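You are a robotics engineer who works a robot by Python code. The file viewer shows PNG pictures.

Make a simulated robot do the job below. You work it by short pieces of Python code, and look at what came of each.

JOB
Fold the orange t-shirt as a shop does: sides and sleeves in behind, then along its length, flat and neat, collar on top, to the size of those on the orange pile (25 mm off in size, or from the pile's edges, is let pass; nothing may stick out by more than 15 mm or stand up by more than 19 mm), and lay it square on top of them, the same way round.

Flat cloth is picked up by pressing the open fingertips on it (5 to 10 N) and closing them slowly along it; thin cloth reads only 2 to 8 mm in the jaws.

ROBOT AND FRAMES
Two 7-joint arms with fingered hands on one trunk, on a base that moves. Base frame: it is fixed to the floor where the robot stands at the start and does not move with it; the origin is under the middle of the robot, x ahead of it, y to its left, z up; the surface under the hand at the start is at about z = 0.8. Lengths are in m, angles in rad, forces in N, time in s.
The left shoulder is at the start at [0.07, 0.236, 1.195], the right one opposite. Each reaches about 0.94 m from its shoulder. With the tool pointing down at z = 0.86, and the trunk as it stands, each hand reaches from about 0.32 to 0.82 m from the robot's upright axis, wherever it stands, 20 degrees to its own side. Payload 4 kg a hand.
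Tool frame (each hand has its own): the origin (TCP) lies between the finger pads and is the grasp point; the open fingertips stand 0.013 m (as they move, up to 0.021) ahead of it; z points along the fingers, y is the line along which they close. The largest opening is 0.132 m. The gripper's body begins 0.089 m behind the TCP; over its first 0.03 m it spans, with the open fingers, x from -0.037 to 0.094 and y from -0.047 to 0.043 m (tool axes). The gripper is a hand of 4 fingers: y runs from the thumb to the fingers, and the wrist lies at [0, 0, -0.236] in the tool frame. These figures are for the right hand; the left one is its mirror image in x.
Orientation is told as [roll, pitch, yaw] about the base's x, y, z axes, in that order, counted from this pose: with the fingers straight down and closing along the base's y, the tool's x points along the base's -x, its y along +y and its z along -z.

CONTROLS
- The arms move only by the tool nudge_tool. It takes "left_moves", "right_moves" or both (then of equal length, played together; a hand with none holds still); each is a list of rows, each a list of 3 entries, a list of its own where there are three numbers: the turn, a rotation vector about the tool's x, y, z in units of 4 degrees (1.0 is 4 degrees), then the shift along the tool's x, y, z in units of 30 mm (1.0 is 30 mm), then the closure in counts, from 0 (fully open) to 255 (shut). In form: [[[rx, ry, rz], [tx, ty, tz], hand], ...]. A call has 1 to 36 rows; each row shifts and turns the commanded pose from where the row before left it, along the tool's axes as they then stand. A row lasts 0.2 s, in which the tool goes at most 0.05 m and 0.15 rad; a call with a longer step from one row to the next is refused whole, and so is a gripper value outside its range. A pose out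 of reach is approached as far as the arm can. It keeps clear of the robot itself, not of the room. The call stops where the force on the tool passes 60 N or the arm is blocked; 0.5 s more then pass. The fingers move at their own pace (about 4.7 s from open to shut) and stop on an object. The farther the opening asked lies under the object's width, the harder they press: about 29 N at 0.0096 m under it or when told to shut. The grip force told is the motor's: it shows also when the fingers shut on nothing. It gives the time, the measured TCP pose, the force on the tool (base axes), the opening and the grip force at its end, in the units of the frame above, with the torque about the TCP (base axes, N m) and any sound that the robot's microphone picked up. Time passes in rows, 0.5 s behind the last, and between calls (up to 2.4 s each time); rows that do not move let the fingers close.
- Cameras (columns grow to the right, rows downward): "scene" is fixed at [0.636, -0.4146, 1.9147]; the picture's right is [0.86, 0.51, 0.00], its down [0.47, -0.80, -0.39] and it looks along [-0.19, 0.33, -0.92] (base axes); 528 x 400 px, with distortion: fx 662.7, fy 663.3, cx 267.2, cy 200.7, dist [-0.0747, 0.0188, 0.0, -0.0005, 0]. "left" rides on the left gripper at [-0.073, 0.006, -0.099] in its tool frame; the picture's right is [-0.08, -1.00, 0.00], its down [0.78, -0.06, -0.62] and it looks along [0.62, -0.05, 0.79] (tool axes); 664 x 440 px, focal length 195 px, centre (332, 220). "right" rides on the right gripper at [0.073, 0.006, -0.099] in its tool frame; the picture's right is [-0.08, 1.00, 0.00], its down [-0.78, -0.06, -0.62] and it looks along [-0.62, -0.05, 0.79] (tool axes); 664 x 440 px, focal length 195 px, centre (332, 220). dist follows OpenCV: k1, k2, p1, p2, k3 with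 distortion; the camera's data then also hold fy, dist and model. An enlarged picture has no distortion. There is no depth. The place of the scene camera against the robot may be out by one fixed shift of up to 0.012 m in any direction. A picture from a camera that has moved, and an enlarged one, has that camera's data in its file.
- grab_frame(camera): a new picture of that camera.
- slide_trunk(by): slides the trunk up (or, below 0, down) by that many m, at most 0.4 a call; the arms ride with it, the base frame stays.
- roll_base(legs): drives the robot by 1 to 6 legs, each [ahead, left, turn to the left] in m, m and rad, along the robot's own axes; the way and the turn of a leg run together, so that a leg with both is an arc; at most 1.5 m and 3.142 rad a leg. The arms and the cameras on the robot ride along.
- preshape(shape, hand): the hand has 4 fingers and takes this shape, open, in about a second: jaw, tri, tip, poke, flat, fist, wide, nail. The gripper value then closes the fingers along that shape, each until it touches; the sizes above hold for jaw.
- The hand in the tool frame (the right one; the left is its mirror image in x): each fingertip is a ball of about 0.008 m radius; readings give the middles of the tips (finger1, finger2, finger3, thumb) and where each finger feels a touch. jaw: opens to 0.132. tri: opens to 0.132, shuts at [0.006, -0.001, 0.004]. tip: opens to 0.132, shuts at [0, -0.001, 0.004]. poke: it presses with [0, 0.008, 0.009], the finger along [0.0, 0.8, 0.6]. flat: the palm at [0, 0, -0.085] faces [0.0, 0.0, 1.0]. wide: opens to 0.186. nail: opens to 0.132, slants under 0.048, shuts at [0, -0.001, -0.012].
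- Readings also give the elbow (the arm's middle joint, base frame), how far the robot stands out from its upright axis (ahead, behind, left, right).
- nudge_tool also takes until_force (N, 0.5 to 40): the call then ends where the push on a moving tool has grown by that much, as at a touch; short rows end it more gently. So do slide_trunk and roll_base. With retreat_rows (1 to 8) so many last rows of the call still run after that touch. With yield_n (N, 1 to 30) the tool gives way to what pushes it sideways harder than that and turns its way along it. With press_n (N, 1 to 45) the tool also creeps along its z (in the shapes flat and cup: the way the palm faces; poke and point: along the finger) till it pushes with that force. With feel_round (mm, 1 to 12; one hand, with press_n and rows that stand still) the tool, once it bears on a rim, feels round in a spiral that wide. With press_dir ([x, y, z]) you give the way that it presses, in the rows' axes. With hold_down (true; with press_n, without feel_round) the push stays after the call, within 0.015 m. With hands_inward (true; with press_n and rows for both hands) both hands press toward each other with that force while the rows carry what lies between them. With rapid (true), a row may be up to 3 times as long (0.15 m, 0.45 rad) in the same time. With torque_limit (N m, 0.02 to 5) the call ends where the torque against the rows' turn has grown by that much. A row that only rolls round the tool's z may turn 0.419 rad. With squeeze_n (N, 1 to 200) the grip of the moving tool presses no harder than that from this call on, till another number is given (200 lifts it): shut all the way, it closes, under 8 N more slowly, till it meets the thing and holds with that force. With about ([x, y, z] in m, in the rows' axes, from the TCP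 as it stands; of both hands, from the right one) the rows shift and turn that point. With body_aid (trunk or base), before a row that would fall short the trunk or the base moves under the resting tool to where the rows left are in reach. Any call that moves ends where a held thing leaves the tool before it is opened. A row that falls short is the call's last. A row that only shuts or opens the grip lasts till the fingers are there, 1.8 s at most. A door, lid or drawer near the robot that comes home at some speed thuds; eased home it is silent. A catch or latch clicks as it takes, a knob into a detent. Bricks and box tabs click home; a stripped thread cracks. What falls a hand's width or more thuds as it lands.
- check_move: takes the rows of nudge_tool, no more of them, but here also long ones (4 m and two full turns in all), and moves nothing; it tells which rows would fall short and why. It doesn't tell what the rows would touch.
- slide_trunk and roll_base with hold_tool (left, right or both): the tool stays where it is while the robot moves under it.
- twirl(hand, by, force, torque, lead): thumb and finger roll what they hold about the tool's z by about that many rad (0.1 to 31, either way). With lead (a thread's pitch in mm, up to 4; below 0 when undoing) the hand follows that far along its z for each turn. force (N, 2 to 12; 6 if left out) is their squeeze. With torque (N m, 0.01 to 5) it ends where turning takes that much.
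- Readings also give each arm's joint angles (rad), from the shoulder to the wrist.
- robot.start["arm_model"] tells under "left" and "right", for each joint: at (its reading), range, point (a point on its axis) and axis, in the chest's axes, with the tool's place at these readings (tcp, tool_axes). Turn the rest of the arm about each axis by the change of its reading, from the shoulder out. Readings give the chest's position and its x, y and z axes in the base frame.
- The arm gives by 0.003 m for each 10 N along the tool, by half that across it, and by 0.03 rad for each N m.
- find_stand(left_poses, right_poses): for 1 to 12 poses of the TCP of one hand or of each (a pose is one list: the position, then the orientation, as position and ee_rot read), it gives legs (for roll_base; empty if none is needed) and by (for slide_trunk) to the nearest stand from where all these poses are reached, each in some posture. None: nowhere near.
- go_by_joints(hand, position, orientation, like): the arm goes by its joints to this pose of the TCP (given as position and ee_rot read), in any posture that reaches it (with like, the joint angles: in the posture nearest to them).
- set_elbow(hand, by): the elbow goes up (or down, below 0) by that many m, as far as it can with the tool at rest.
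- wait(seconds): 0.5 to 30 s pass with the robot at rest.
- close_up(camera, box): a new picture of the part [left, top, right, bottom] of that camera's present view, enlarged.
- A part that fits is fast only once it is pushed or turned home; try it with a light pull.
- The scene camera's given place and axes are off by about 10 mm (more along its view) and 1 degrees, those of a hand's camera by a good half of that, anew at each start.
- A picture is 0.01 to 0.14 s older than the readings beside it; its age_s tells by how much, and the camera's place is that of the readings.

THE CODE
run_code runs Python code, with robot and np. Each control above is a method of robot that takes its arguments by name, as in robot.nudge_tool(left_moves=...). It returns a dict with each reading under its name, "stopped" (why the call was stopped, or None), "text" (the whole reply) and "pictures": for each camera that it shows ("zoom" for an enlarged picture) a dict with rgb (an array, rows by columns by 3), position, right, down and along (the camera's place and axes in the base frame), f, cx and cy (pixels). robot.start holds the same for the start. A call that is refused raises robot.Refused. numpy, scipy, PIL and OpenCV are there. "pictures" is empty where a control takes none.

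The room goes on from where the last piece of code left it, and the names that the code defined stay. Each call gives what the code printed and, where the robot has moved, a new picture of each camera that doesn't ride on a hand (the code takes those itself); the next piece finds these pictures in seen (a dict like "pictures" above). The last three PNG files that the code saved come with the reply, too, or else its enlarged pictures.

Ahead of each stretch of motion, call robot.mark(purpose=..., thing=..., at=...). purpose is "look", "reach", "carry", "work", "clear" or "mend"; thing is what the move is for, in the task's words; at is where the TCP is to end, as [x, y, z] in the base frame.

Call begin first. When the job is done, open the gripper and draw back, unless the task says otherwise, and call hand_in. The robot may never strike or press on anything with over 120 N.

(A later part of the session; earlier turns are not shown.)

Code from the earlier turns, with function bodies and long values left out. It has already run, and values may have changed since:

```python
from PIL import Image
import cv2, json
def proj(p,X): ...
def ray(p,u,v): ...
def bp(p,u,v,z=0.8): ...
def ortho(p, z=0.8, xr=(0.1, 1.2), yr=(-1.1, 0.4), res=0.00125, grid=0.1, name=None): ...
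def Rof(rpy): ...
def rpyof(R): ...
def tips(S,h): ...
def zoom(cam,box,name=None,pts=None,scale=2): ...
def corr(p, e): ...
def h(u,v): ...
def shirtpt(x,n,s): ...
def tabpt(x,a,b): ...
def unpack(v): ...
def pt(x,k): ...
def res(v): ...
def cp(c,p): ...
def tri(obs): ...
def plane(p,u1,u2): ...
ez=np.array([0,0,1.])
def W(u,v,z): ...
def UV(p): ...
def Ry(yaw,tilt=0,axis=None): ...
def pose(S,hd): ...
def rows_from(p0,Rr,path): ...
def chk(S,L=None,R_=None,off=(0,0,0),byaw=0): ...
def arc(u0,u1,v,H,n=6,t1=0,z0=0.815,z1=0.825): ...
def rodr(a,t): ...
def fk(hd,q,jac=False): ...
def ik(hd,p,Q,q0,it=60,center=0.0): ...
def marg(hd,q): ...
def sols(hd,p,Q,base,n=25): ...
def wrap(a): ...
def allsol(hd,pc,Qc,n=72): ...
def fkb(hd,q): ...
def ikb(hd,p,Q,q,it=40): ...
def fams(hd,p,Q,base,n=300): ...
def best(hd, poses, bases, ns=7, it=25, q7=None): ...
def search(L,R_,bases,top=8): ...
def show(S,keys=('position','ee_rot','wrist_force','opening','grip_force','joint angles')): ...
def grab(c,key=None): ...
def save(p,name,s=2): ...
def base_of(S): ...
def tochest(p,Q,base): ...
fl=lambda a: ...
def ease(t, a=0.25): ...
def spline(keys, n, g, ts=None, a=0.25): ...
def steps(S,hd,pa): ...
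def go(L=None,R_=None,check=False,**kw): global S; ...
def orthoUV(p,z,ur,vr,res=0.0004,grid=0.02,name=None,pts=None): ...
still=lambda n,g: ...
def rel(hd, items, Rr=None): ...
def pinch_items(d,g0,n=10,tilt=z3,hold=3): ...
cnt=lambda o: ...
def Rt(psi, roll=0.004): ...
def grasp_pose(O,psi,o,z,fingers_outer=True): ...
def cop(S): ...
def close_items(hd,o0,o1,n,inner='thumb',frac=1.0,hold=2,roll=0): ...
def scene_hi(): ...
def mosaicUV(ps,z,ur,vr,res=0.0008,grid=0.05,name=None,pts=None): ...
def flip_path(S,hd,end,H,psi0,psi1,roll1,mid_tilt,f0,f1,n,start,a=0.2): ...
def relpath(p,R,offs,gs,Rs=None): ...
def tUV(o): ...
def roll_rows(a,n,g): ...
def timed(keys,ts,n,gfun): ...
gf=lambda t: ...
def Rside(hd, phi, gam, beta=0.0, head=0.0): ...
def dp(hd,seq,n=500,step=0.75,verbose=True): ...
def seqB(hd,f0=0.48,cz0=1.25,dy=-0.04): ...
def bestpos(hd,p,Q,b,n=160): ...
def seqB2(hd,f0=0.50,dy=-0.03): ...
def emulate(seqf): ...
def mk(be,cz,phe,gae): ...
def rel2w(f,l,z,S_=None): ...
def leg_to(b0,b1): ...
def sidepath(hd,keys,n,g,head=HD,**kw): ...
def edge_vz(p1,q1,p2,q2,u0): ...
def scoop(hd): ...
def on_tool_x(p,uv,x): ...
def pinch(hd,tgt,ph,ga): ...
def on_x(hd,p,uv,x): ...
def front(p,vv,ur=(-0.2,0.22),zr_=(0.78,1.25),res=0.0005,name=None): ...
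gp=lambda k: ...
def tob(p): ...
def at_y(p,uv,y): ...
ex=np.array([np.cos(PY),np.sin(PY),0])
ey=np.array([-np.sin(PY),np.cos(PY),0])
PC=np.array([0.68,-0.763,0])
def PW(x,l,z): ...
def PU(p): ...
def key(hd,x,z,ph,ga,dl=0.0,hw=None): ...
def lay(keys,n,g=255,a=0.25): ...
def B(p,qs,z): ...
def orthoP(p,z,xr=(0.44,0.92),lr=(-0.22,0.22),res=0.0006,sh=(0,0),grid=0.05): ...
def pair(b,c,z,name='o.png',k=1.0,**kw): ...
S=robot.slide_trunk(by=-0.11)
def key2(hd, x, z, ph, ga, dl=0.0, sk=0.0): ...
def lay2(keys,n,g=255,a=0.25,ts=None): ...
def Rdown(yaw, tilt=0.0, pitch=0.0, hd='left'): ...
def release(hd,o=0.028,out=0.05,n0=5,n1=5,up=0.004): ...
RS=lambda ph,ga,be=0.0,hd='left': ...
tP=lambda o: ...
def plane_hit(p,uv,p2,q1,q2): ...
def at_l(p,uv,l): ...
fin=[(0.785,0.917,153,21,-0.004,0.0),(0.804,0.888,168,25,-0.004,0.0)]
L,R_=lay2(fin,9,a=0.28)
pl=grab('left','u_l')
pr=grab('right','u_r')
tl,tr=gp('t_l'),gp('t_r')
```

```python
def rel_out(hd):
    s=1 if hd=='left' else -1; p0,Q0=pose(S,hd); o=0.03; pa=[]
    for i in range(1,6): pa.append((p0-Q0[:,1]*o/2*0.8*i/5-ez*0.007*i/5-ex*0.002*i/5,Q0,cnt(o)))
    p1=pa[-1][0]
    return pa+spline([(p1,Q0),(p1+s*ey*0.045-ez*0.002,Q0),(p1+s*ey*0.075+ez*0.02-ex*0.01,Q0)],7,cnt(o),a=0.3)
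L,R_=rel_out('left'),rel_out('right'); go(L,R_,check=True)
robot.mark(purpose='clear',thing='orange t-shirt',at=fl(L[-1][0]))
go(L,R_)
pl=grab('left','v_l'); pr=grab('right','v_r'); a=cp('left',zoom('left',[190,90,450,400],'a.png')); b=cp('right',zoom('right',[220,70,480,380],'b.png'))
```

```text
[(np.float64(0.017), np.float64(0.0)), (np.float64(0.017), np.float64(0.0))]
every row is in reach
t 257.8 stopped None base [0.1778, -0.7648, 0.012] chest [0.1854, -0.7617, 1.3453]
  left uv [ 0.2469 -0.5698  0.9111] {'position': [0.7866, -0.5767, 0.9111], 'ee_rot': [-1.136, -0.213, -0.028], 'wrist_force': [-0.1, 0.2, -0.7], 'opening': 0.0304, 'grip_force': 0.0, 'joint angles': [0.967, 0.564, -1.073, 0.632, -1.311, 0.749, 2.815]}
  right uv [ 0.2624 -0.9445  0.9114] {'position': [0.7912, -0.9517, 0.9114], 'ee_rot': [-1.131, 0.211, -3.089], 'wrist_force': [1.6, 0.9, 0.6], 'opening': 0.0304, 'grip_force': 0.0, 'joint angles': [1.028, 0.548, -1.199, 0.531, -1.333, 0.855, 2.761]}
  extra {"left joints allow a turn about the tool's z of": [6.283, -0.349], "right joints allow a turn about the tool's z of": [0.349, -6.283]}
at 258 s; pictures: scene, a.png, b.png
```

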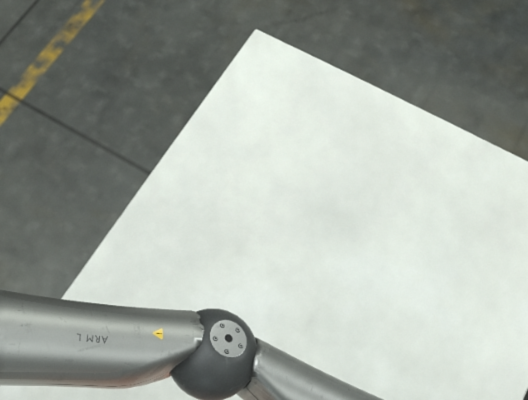

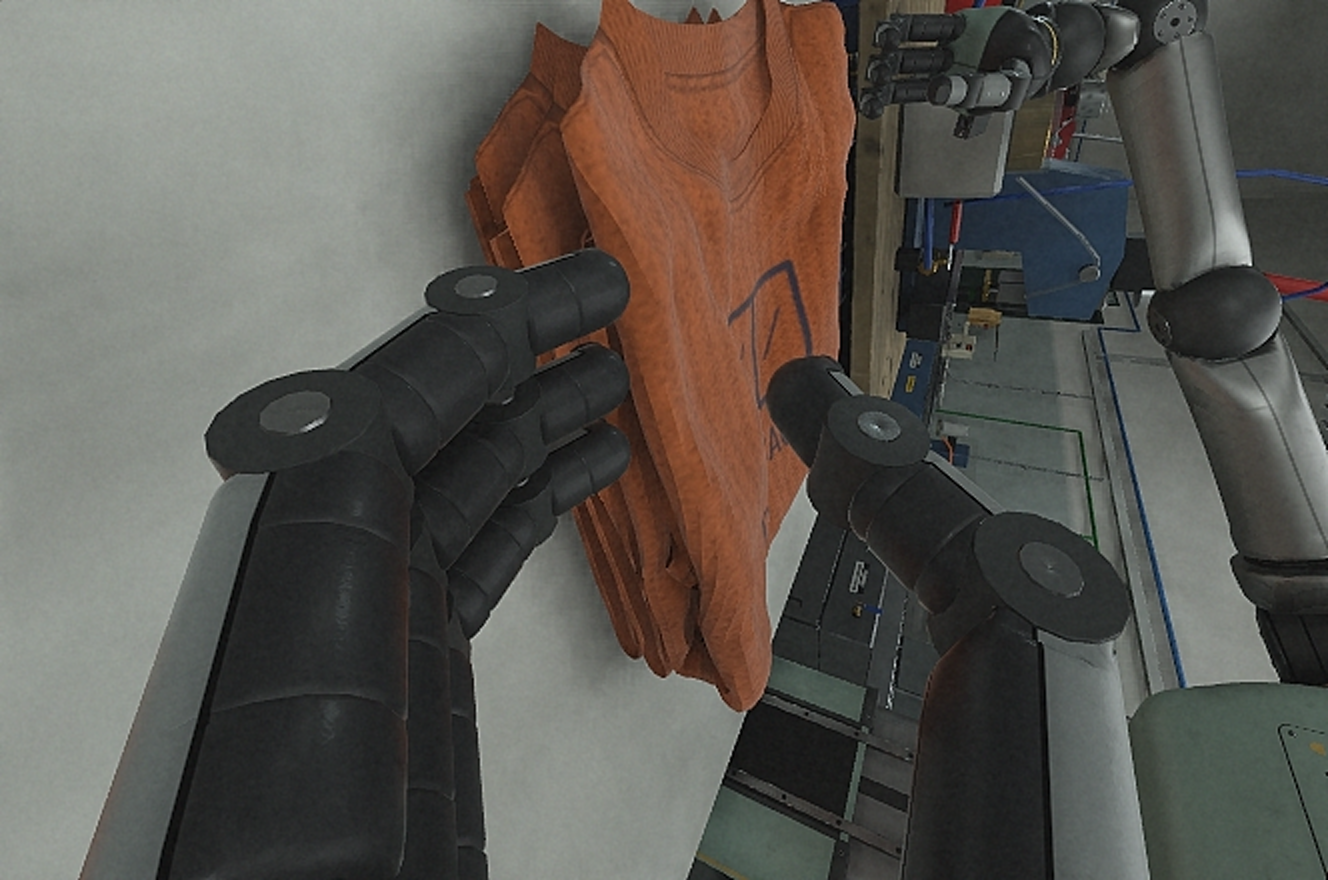

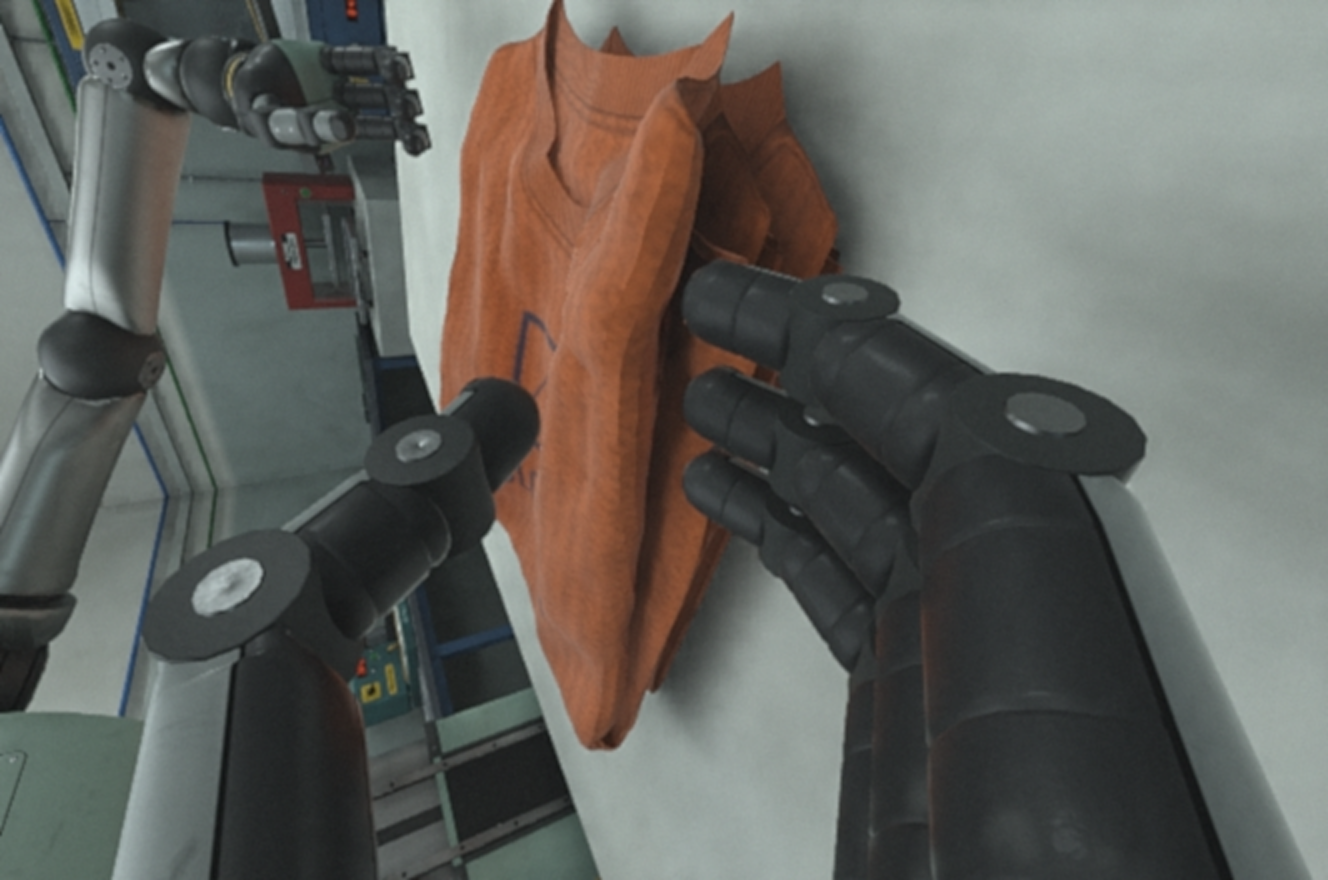

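```python
def view_path(hd):
    s=1 if hd=='left' else -1
    keys=[pose(S,hd),(PW(0.73,s*0.2,0.99),RS(130,42,0,hd)),(PW(0.67,s*0.185,1.07),RS(90,60,0,hd))]
    return spline(keys,14,cnt(0.03),a=0.2,ts=np.array([0,0.5,1]))
L,R_=view_path('left'),view_path('right'); go(L,R_,check=True)
robot.mark(purpose='reach',thing='folded orange t-shirt, to pat it flat',at=fl(L[-1][0]))
go(L,R_)
pl=grab('left','w_l'); pr=grab('right','w_r'); save(pl,'l.png'); save(pr,'r.png'); pair(pl,pr,0.865,k=0.0)
```

```text
[(np.float64(0.018), np.float64(0.136)), (np.float64(0.018), np.float64(0.136))]
every row is in reach
t 261.7 stopped None base [0.1778, -0.7648, 0.012] chest [0.1844, -0.7613, 1.3432]
  left uv [ 0.129  -0.5748  1.0706] {'position': [0.6686, -0.5783, 1.0706], 'ee_rot': [0.002, -0.525, -1.56], 'wrist_force': [0.3, -0.1, -0.6], 'opening': 0.0304, 'grip_force': 0.1, 'joint angles': [1.374, 1.04, -1.293, 1.946, -1.285, 0.267, 2.512]}
  right uv [ 0.1444 -0.9436  1.0702] {'position': [0.6733, -0.9474, 1.0702], 'ee_rot': [-0.005, 0.524, -1.56], 'wrist_force': [0.9, 0.2, 0.2], 'opening': 0.0304, 'grip_force': 0.0, 'joint angles': [1.365, 1.058, -1.279, 1.927, -1.307, 0.284, 2.473]}
  extra {"left joints allow a turn about the tool's z of": [5.585, -0.524], "right joints allow a turn about the tool's z of": [0.524, -5.585]}
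at 262 s; pictures: scene, l.png, r.png, o.png
```

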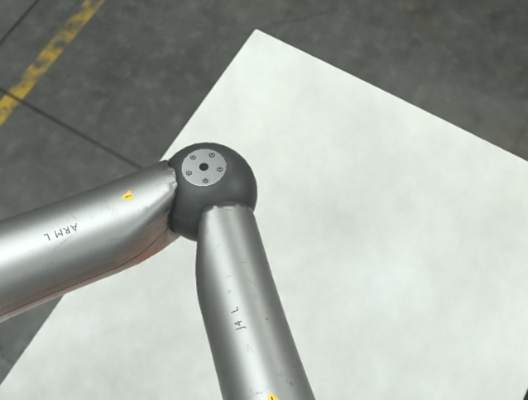

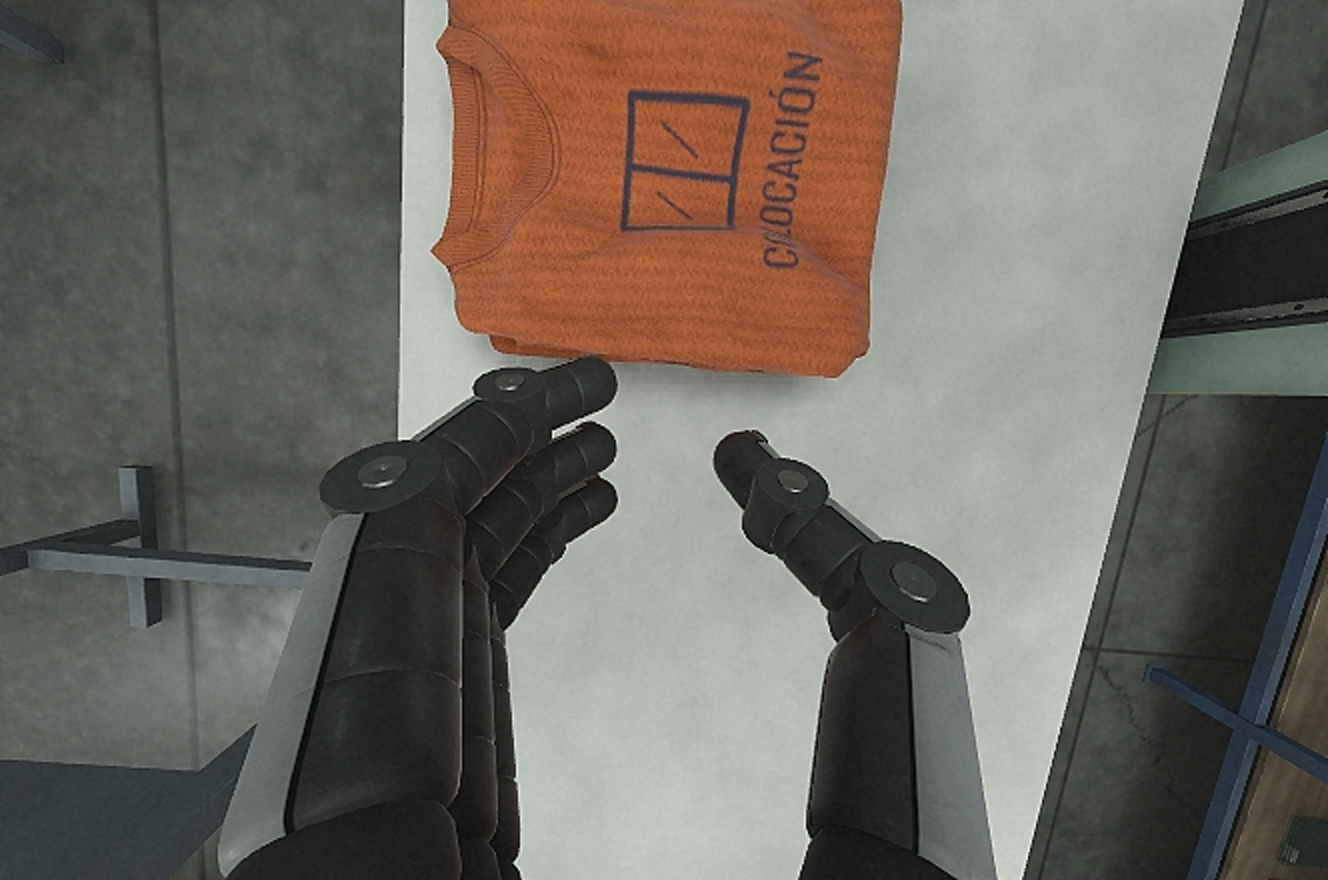

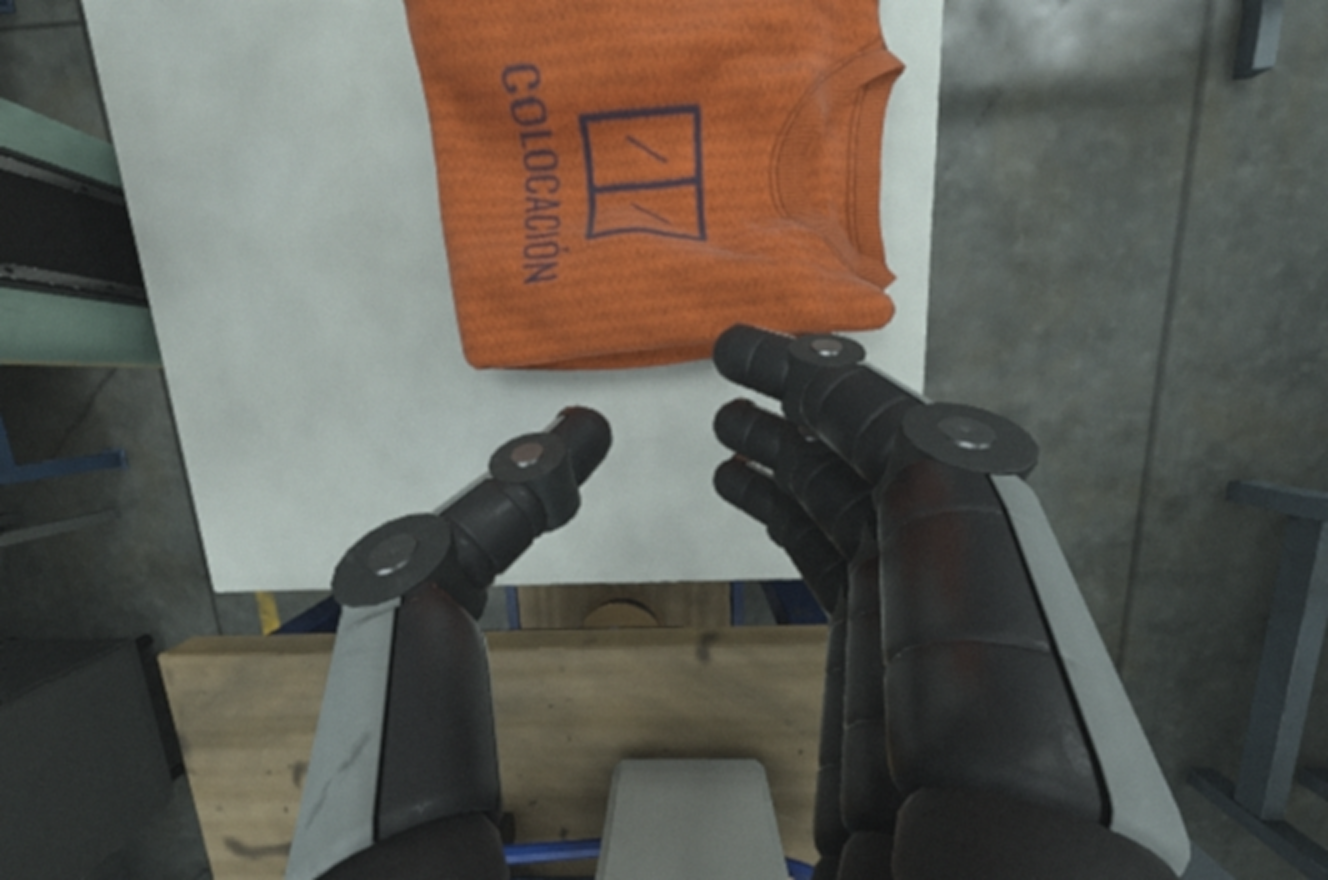

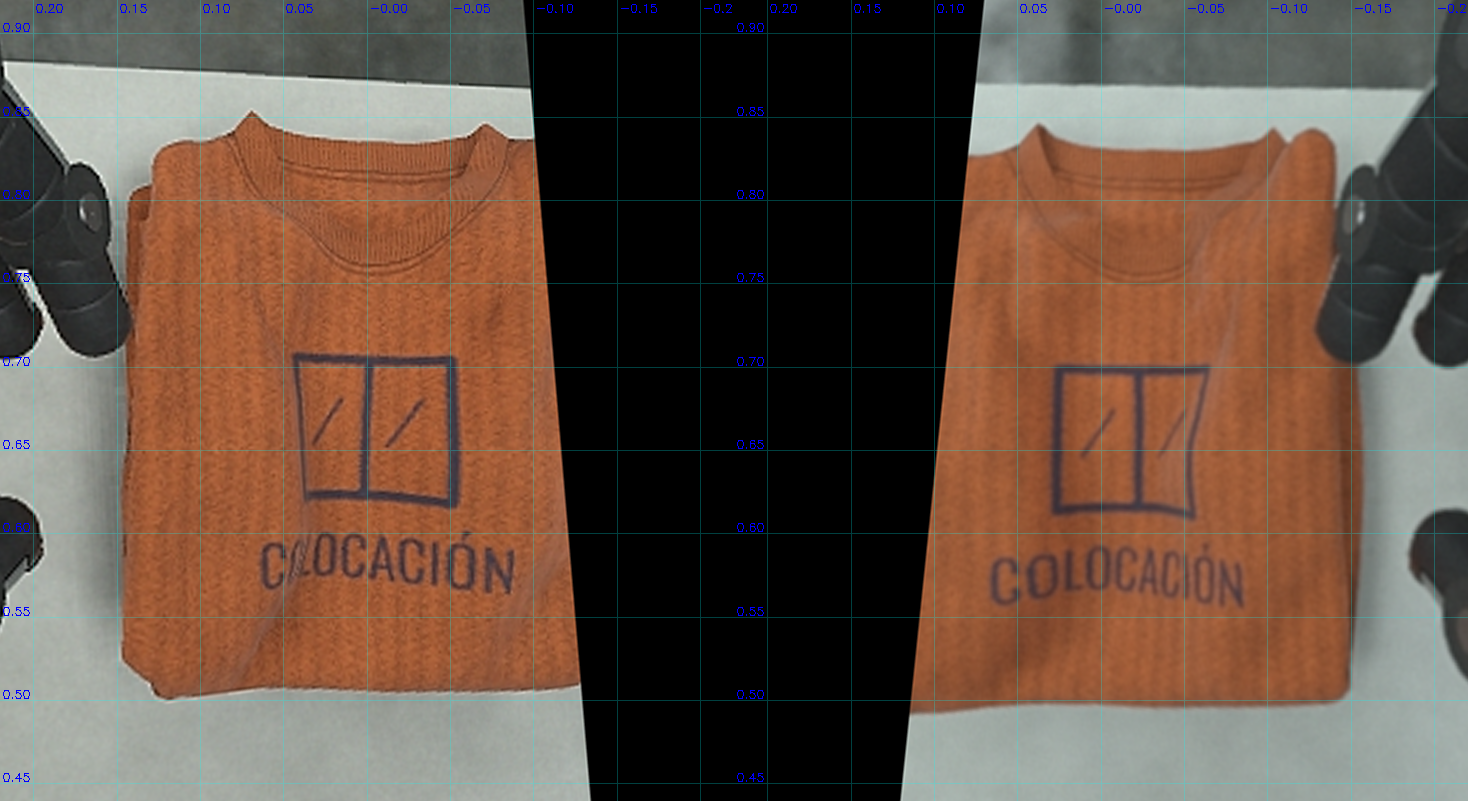

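```python
from scipy import ndimage as ndi
def rawortho(p,z,xs,ls,sh=(0,0)):
    L_,X_=np.meshgrid(ls,xs); Wd=PC+(X_[...,None]+sh[0]-0.68)*ex+(L_[...,None]+sh[1])*ey+np.asarray(z)[...,None]*ez if np.ndim(z) else PC+(X_[...,None]+sh[0]-0.68)*ex+(L_[...,None]+sh[1])*ey+z*ez
    uv,zz=proj(p,Wd); g=p['gray']; ok=(uv[...,0]>1)&(uv[...,1]>1)&(uv[...,0]<g.shape[1]-2)&(uv[...,1]<g.shape[0]-2)
    return cv2.remap(g,uv[...,0].astype(np.float32),uv[...,1].astype(np.float32),cv2.INTER_LINEAR),ok
def prep(p):
    p=dict(p); p['gray']=cv2.GaussianBlur(np.log(p['rgb'][...,0].astype(np.float32)+p['rgb'][...,1]+10),(0,0),0.7); return p
def sweep(p1,p2,xs,ls,zs,sh1=(0,0),sh2=(0,0),win=7):
    out=[]
    for z in zs:
        A_,o1=rawortho(p1,z,xs,ls,sh1); B_,o2=rawortho(p2,z,xs,ls,sh2)
        A_=cv2.GaussianBlur(A_,(0,0),0.8)-cv2.GaussianBlur(A_,(0,0),4); B_=cv2.GaussianBlur(B_,(0,0),0.8)-cv2.GaussianBlur(B_,(0,0),4)
        G=lambda I:cv2.GaussianBlur(I,(0,0),win)
        out.append(np.where(o1&o2,G(A_*B_)/np.sqrt(G(A_*A_)*G(B_*B_)+1e-12),-1))
    return np.array(out)
zl_=prep(cp('left',zoom('left',[200,0,470,200],'a.png'))); zr_=prep(cp('right',zoom('right',[190,0,470,200],'b.png')))
xs=np.arange(0.87,0.48,-0.001); ls=np.arange(0.16,-0.16,-0.001); zs_=np.arange(0.82,0.90,0.001)
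for dx in(0.002,0.003,0.0035,0.004,0.005):
    V=sweep(zl_,zr_,xs,ls,zs_[::2],(dx,0),(-dx,0)); print(dx,V.max(0)[40:350,100:230].mean())
```

```text
0.002 0.5807121
0.003 0.6219234
0.0035 0.6007874
0.004 0.56296396
0.005 0.46801624
at 262 s; pictures: a.png, b.png
```

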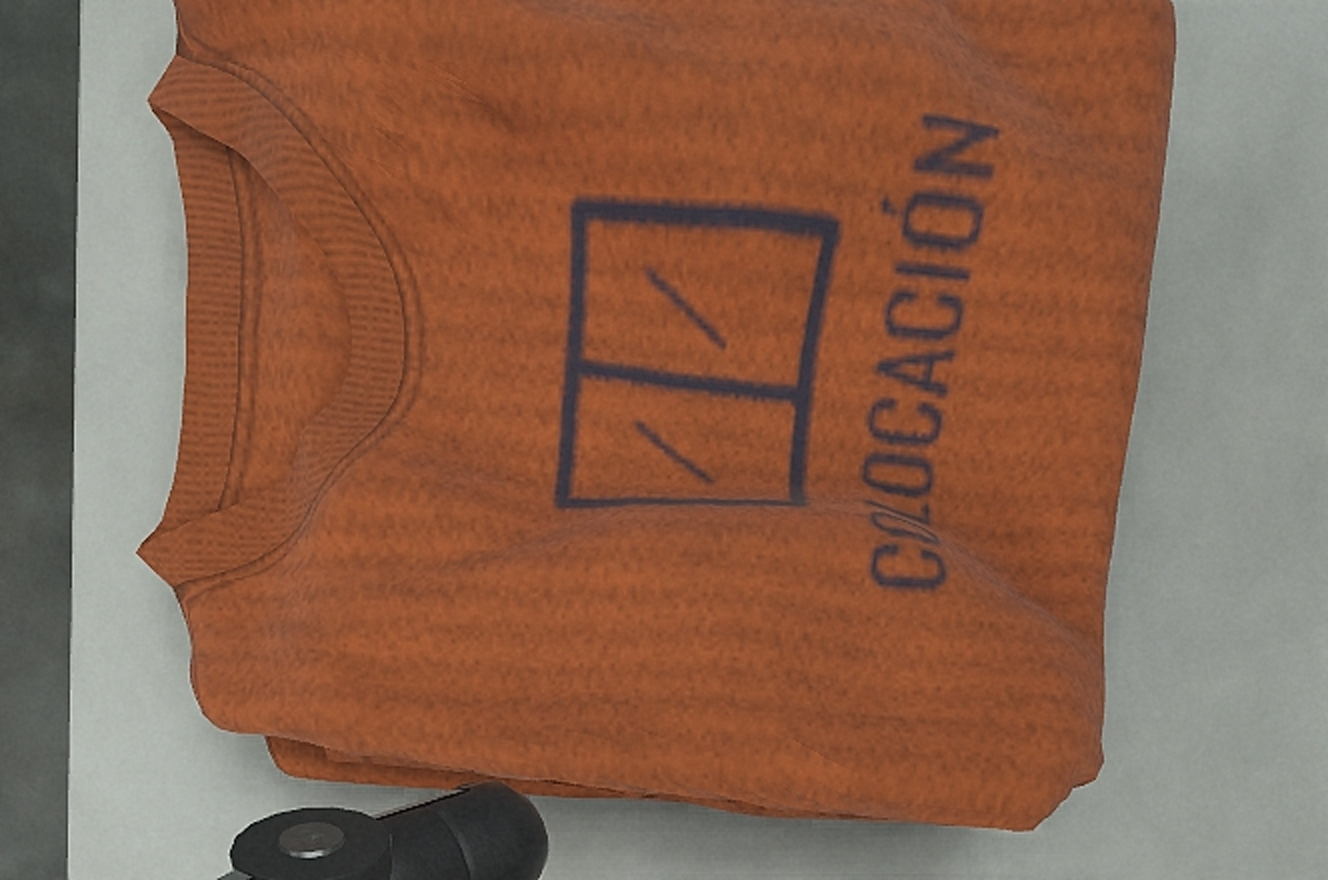

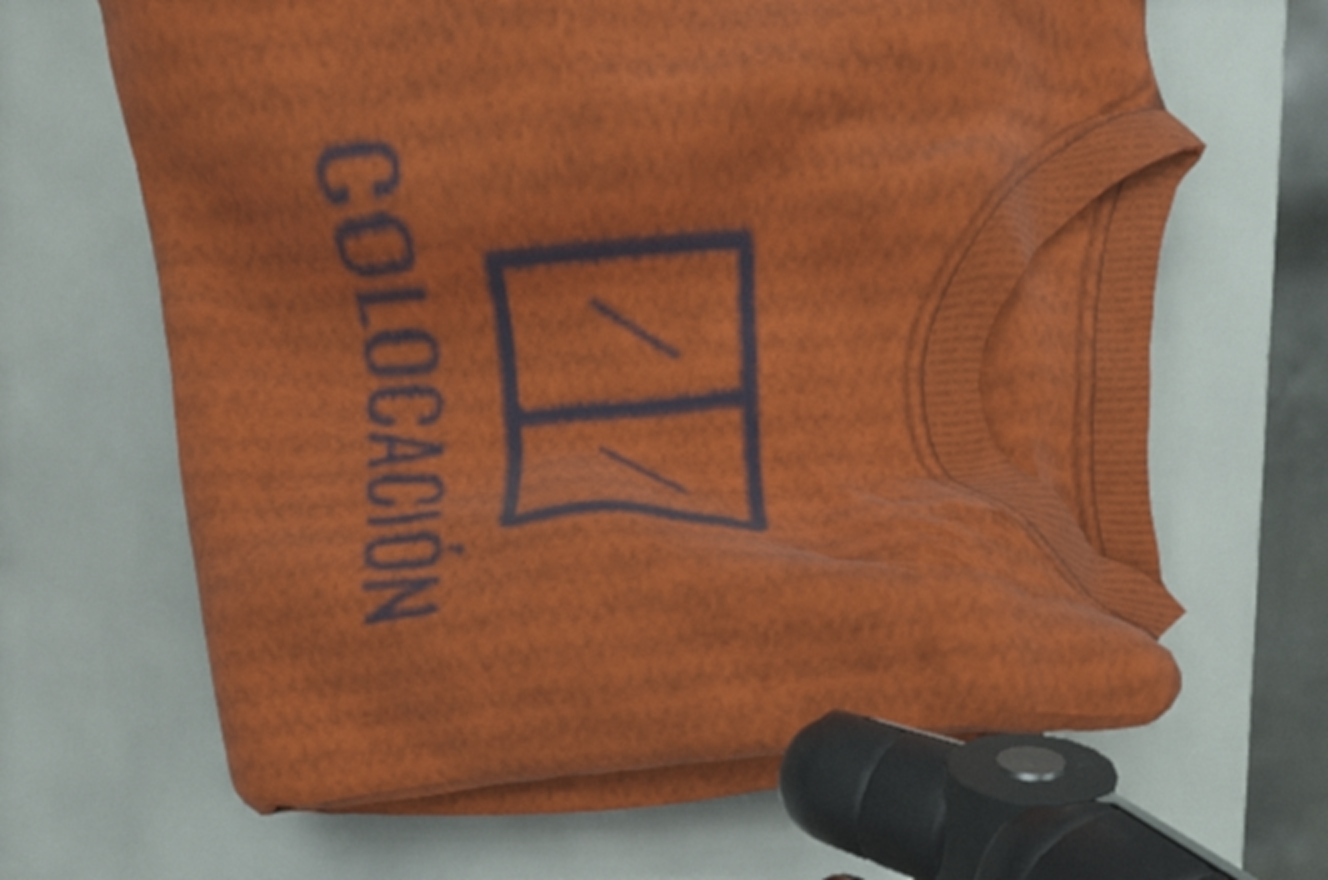

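```python
def hmap(p1,p2,dxs=(0.002,0.003,0.004),zs=np.arange(0.82,0.905,0.001),name='h.png',win=6,lo=0.83,hi=0.90):
    V=np.max([sweep(p1,p2,xs,ls,zs,(dx,0),(-dx,0),win) for dx in dxs],0)
    V=ndi.gaussian_filter(V,(0.7,1.5,1.5)); Z=zs[V.argmax(0)]; C=V.max(0)
    im=cv2.applyColorMap(np.clip((Z-lo)/(hi-lo)*255,0,255).astype(np.uint8),cv2.COLORMAP_JET)[...,::-1].copy(); im[C<0.3]=60
    im=cv2.resize(im,None,fx=2.5,fy=2.5,interpolation=cv2.INTER_NEAREST)
    for i in range(10,len(xs),20):
        cv2.putText(im,f'{xs[i]:.2f}',(0,int(i*2.5)+4),0,0.4,(255,255,255),1)
        for j in range(20,len(ls)-10,20):
            if C[i,j]>0.3: cv2.putText(im,f'{Z[i,j]*1000-800:.0f}',(int(j*2.5)-8,int(i*2.5)+4),0,0.45,(0,0,0),1)
    for j in range(20,len(ls),20): cv2.putText(im,f'{ls[j]:.2f}',(int(j*2.5)-16,10),0,0.38,(255,255,255),1)
    Image.fromarray(im).save(name); return Z,C
Z,C=hmap(zl_,zr_)
print('pile corner L',tP([(gp('v_l'),h(*[(190+ (505+.5)/2/ (664/260*1)) *2, 0]))]) if False else '')
for nm,q1,q2 in(('print fl',(557,503),(750,231)),('print nr',(838,222),(503,523)),('tip L',(137,552),(1205,147)),('tip R',(149,100),(1185,611))): print(nm,tP([(zl_,h(*q1)),(zr_,h(*q2))]))
```

```text
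pile corner L 
print fl (array([0.7055, 0.0374, 0.8481]), [array([4.4, 0.4]), array([ 4.6, -0.9])])
print nr (array([ 0.612 , -0.0552,  0.8621]), [array([ 4.3, -0.3]), array([ 4.1, -0.1])])
tip L (array([0.8685, 0.0602, 0.8301]), [array([4.4, 0.8]), array([ 4.8, -2. ])])
tip R (array([ 0.8637, -0.0968,  0.8288]), [array([0.6, 0.3]), array([ 0.6, -0.1])])
at 262 s; pictures: h.png
```

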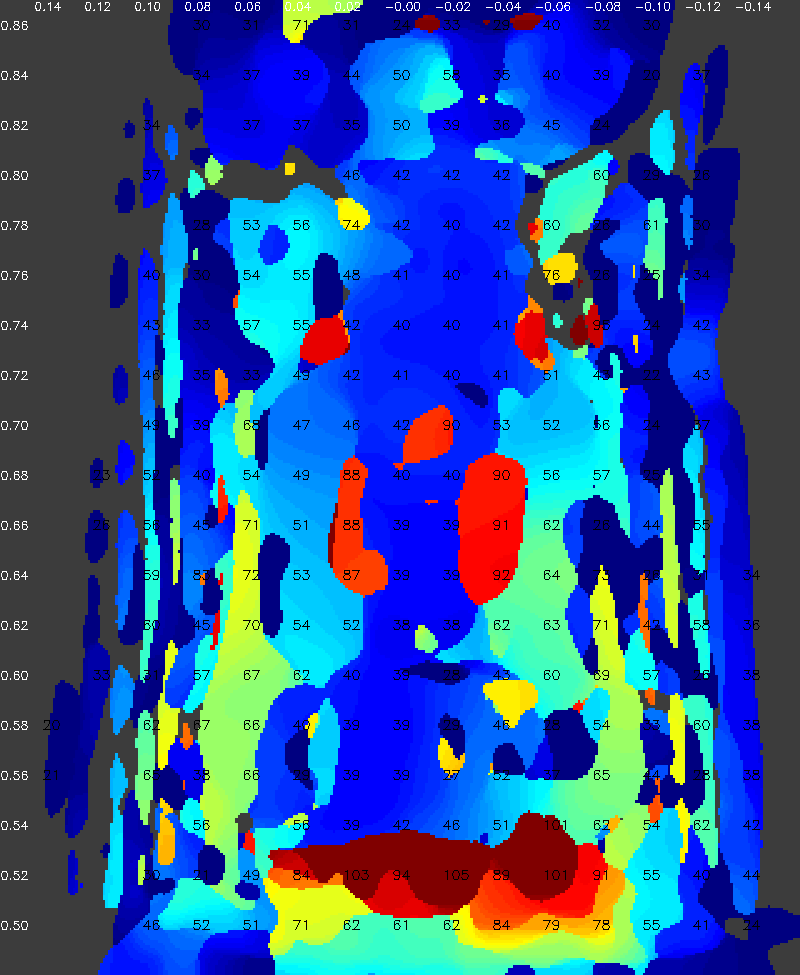

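```python
OP=0.012
def ftip(hd,x,l,z,Q,o=OP): return (PW(x,l,z)-Q@np.array([0,0.008+o/2,0.005]),Q)
def sq_path(hd):
    s=1 if hd=='left' else -1; Q=RS(0,54,0,hd)
    keys=[pose(S,hd),(PW(0.60,s*0.195,0.965),RS(45,57,0,hd)),ftip(hd,0.545,s*0.178,0.875,RS(6,54,0,hd)),ftip(hd,0.54,s*0.171,0.853,Q)]
    return spline(keys,16,cnt(OP),a=0.2,ts=np.array([0,0.45,0.87,1]))
L,R_=sq_path('left'),sq_path('right'); go(L,R_,check=True)
robot.mark(purpose='reach',thing='sides of the folded orange t-shirt',at=fl(L[-1][0]))
go(L,R_)
pl=grab('left','x_l'); pr=grab('right','x_r'); save(pl,'l.png'); save(pr,'r.png')
for hd in('left','right'): print(np.round([PU(t) for t in tips(S,hd)],4))
```

```text
[(np.float64(0.023), np.float64(0.136)), (np.float64(0.023), np.float64(0.137))]
every row is in reach
t 265.2 stopped None base [0.1778, -0.7648, 0.012] chest [0.1835, -0.7615, 1.3449]
  left uv [-0.0027 -0.5807  0.8492] {'position': [0.5368, -0.5804, 0.8492], 'ee_rot': [0.632, -0.002, -3.124], 'wrist_force': [0.0, 0.1, -0.4], 'opening': 0.0125, 'grip_force': 0.1, 'joint angles': [0.913, 1.189, -1.623, 2.012, -0.641, 0.023, 0.606]}
  right uv [ 0.0133 -0.95    0.8483] {'position': [0.5421, -0.95, 0.8483], 'ee_rot': [0.63, -0.002, 0.007], 'wrist_force': [0.6, 0.4, 0.3], 'opening': 0.0107, 'grip_force': 0.0, 'joint angles': [0.878, 1.215, -1.58, 1.995, -0.661, 0.051, 0.571]}
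  extra {"left joints allow a turn about the tool's z of": [3.665, -2.443], "right joints allow a turn about the tool's z of": [2.443, -3.665]}
[[0.5165 0.1703 0.8532]
 [0.5391 0.1706 0.8533]
 [0.562  0.1707 0.854 ]
 [0.5387 0.1945 0.8365]]
[[ 0.5162 -0.1702  0.8525]
 [ 0.5392 -0.171   0.8527]
 [ 0.5621 -0.1715  0.8536]
 [ 0.5394 -0.1948  0.8361]]
at 265 s; pictures: scene, l.png, r.png
```

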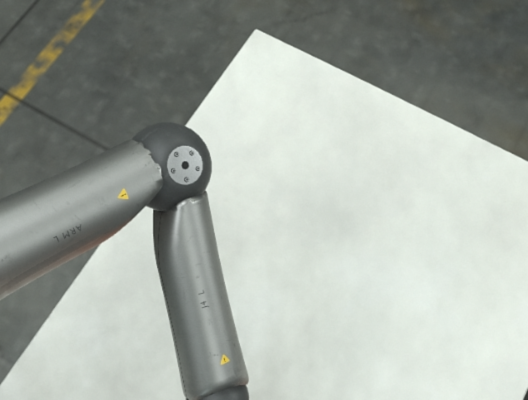

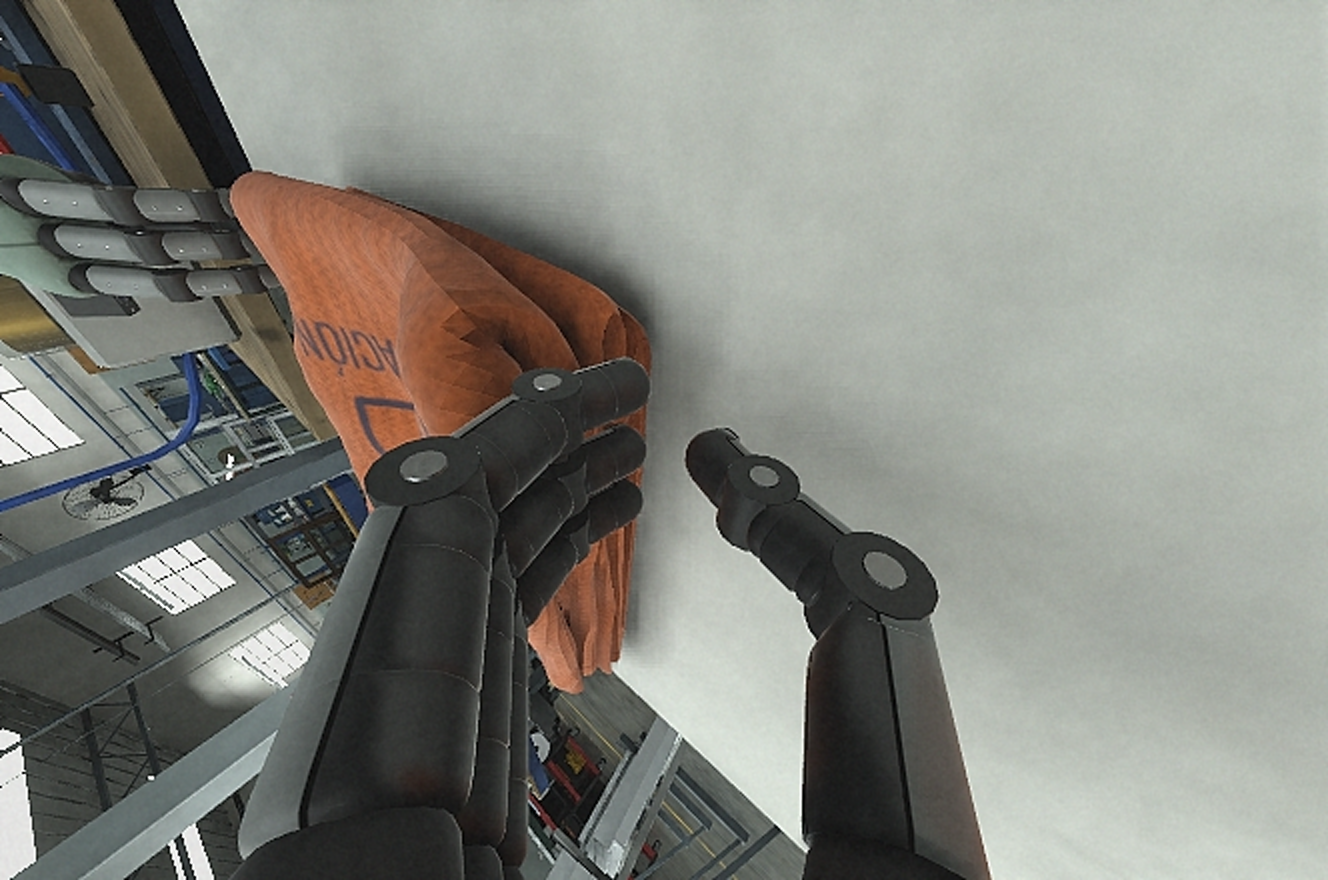

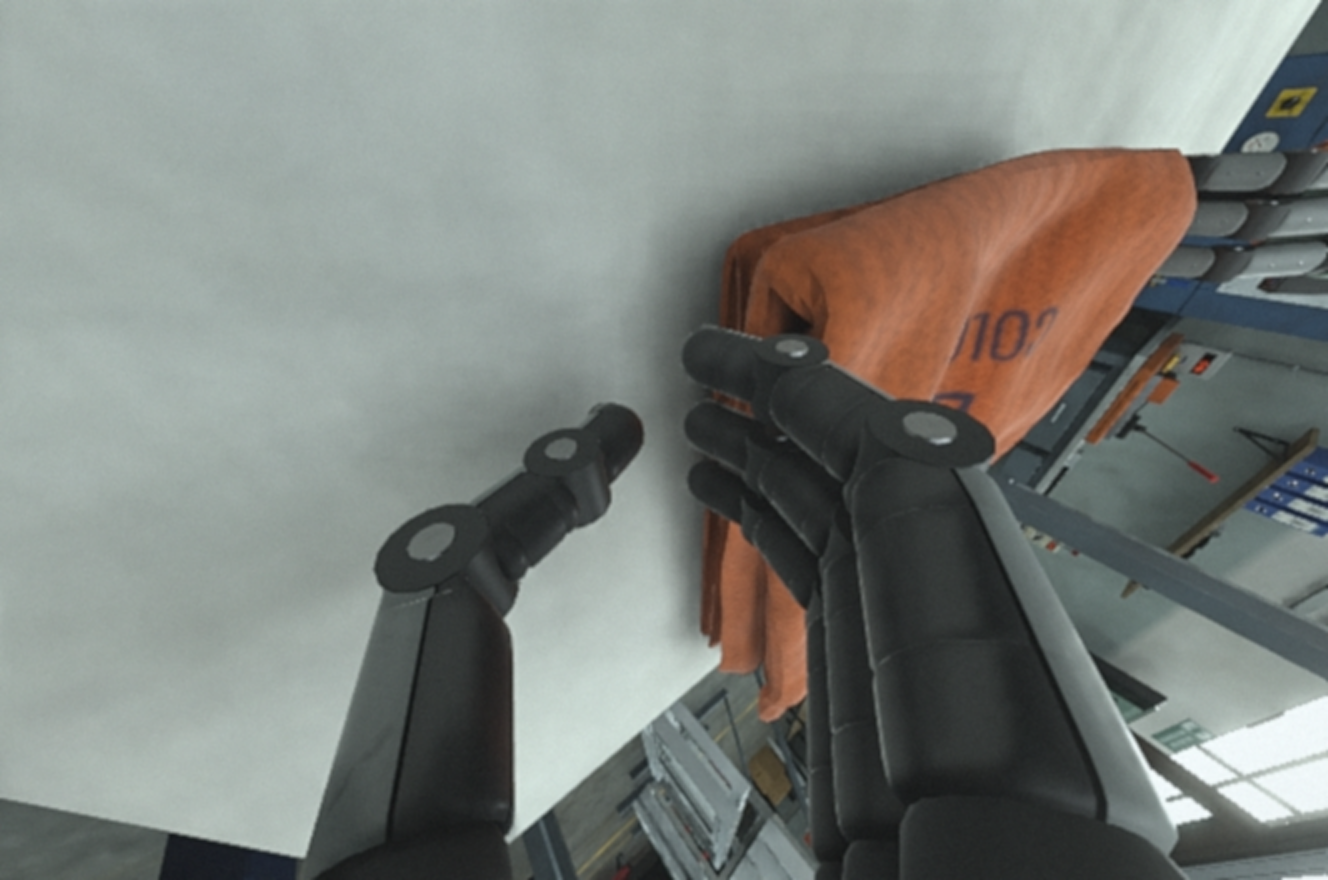

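```python
print(PU(pl['position']),PU(pr['position']))
print('pile corner L',B(pl,[(622,312),(645,325),(652,355)],0.805),'top shirt corner',B(pl,[(603,292),(618,310)],0.825))
print('pile corner R',B(pr,[(740,236),(724,262)],0.805),B(pr,[(745,236)],0.825))
wl,wr=gp('w_l'),gp('w_r')
print('fold L corner',tP([(pl,h(452,300)),(wl,h(867,350))]),tP([(pl,h(412,245)),(pr,h(1181,151))]))
print('fold R corner',tP([(pr,h(785,240)),(wr,h(467,360))]),tP([(pl,h(240,177)),(wr,h(467,360))]))
def tangent(p,q1,q2,ref):
    n=np.cross(ray(p,*h(*q1)),ray(p,*h(*q2))); n/=np.linalg.norm(n); n=np.array([n@ex,n@ey,n[2]]); return n,n@PU(p['position'])
# side profile: lines of sight that graze each side, at z
for z_ in(0.83,0.845,0.86): print(z_,'R lower roll',B(pr,[(722,668),(730,520)],z_),'R top edge',B(pr,[(760,715),(770,580)],z_),'L top',B(pl,[(583,688),(560,600)],z_))
print('R pile bottom',B(pr,[(702,632),(704,520),(720,320)],0.804),'L pile bottom',B(pl,[(620,662),(633,540),(652,355)],0.804))
a=cp('left',zoom('left',[100,70,350,360],'a.png')); b=cp('right',zoom('right',[330,60,610,370],'b.png'))
```

```text
[0.4604 0.2322 0.9263] [ 0.4665 -0.2344  0.9249]
pile corner L [(0.52, 0.127), (0.522, 0.139), (0.534, 0.143)] top shirt corner [(0.505, 0.135), (0.51, 0.142)]
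pile corner R [(0.504, -0.114), (0.512, -0.122)] [(0.498, -0.132)]
fold L corner (array([0.5026, 0.1228, 0.8703]), [array([3.2, 2.6]), array([ 1.2, -0.6])]) (array([0.494 , 0.1142, 0.8775]), [array([-3.1, 13. ]), array([-0.5, -7.4])])
fold R corner (array([ 0.4934, -0.141 ,  0.8501]), [array([ 1.8, -1.8]), array([0.7, 0.4])]) (array([ 0.4963, -0.1397,  0.8498]), [array([-3.7, -3.3]), array([ 2.3, -0.5])])
0.83 R lower roll [(0.826, -0.141), (0.633, -0.139)] R top edge [(1.118, -0.066), (0.739, -0.094)] L top [(0.912, 0.098), (0.756, 0.085)]
0.845 R lower roll [(0.769, -0.156), (0.607, -0.154)] R top edge [(1.015, -0.092), (0.696, -0.116)] L top [(0.842, 0.119), (0.71, 0.108)]
0.86 R lower roll [(0.712, -0.171), (0.581, -0.169)] R top edge [(0.912, -0.119), (0.653, -0.139)] L top [(0.771, 0.14), (0.664, 0.131)]
R pile bottom [(0.806, -0.141), (0.661, -0.135), (0.535, -0.123)] L pile bottom [(0.86, 0.126), (0.664, 0.136), (0.534, 0.143)]
at 265 s; pictures: a.png, b.png
```

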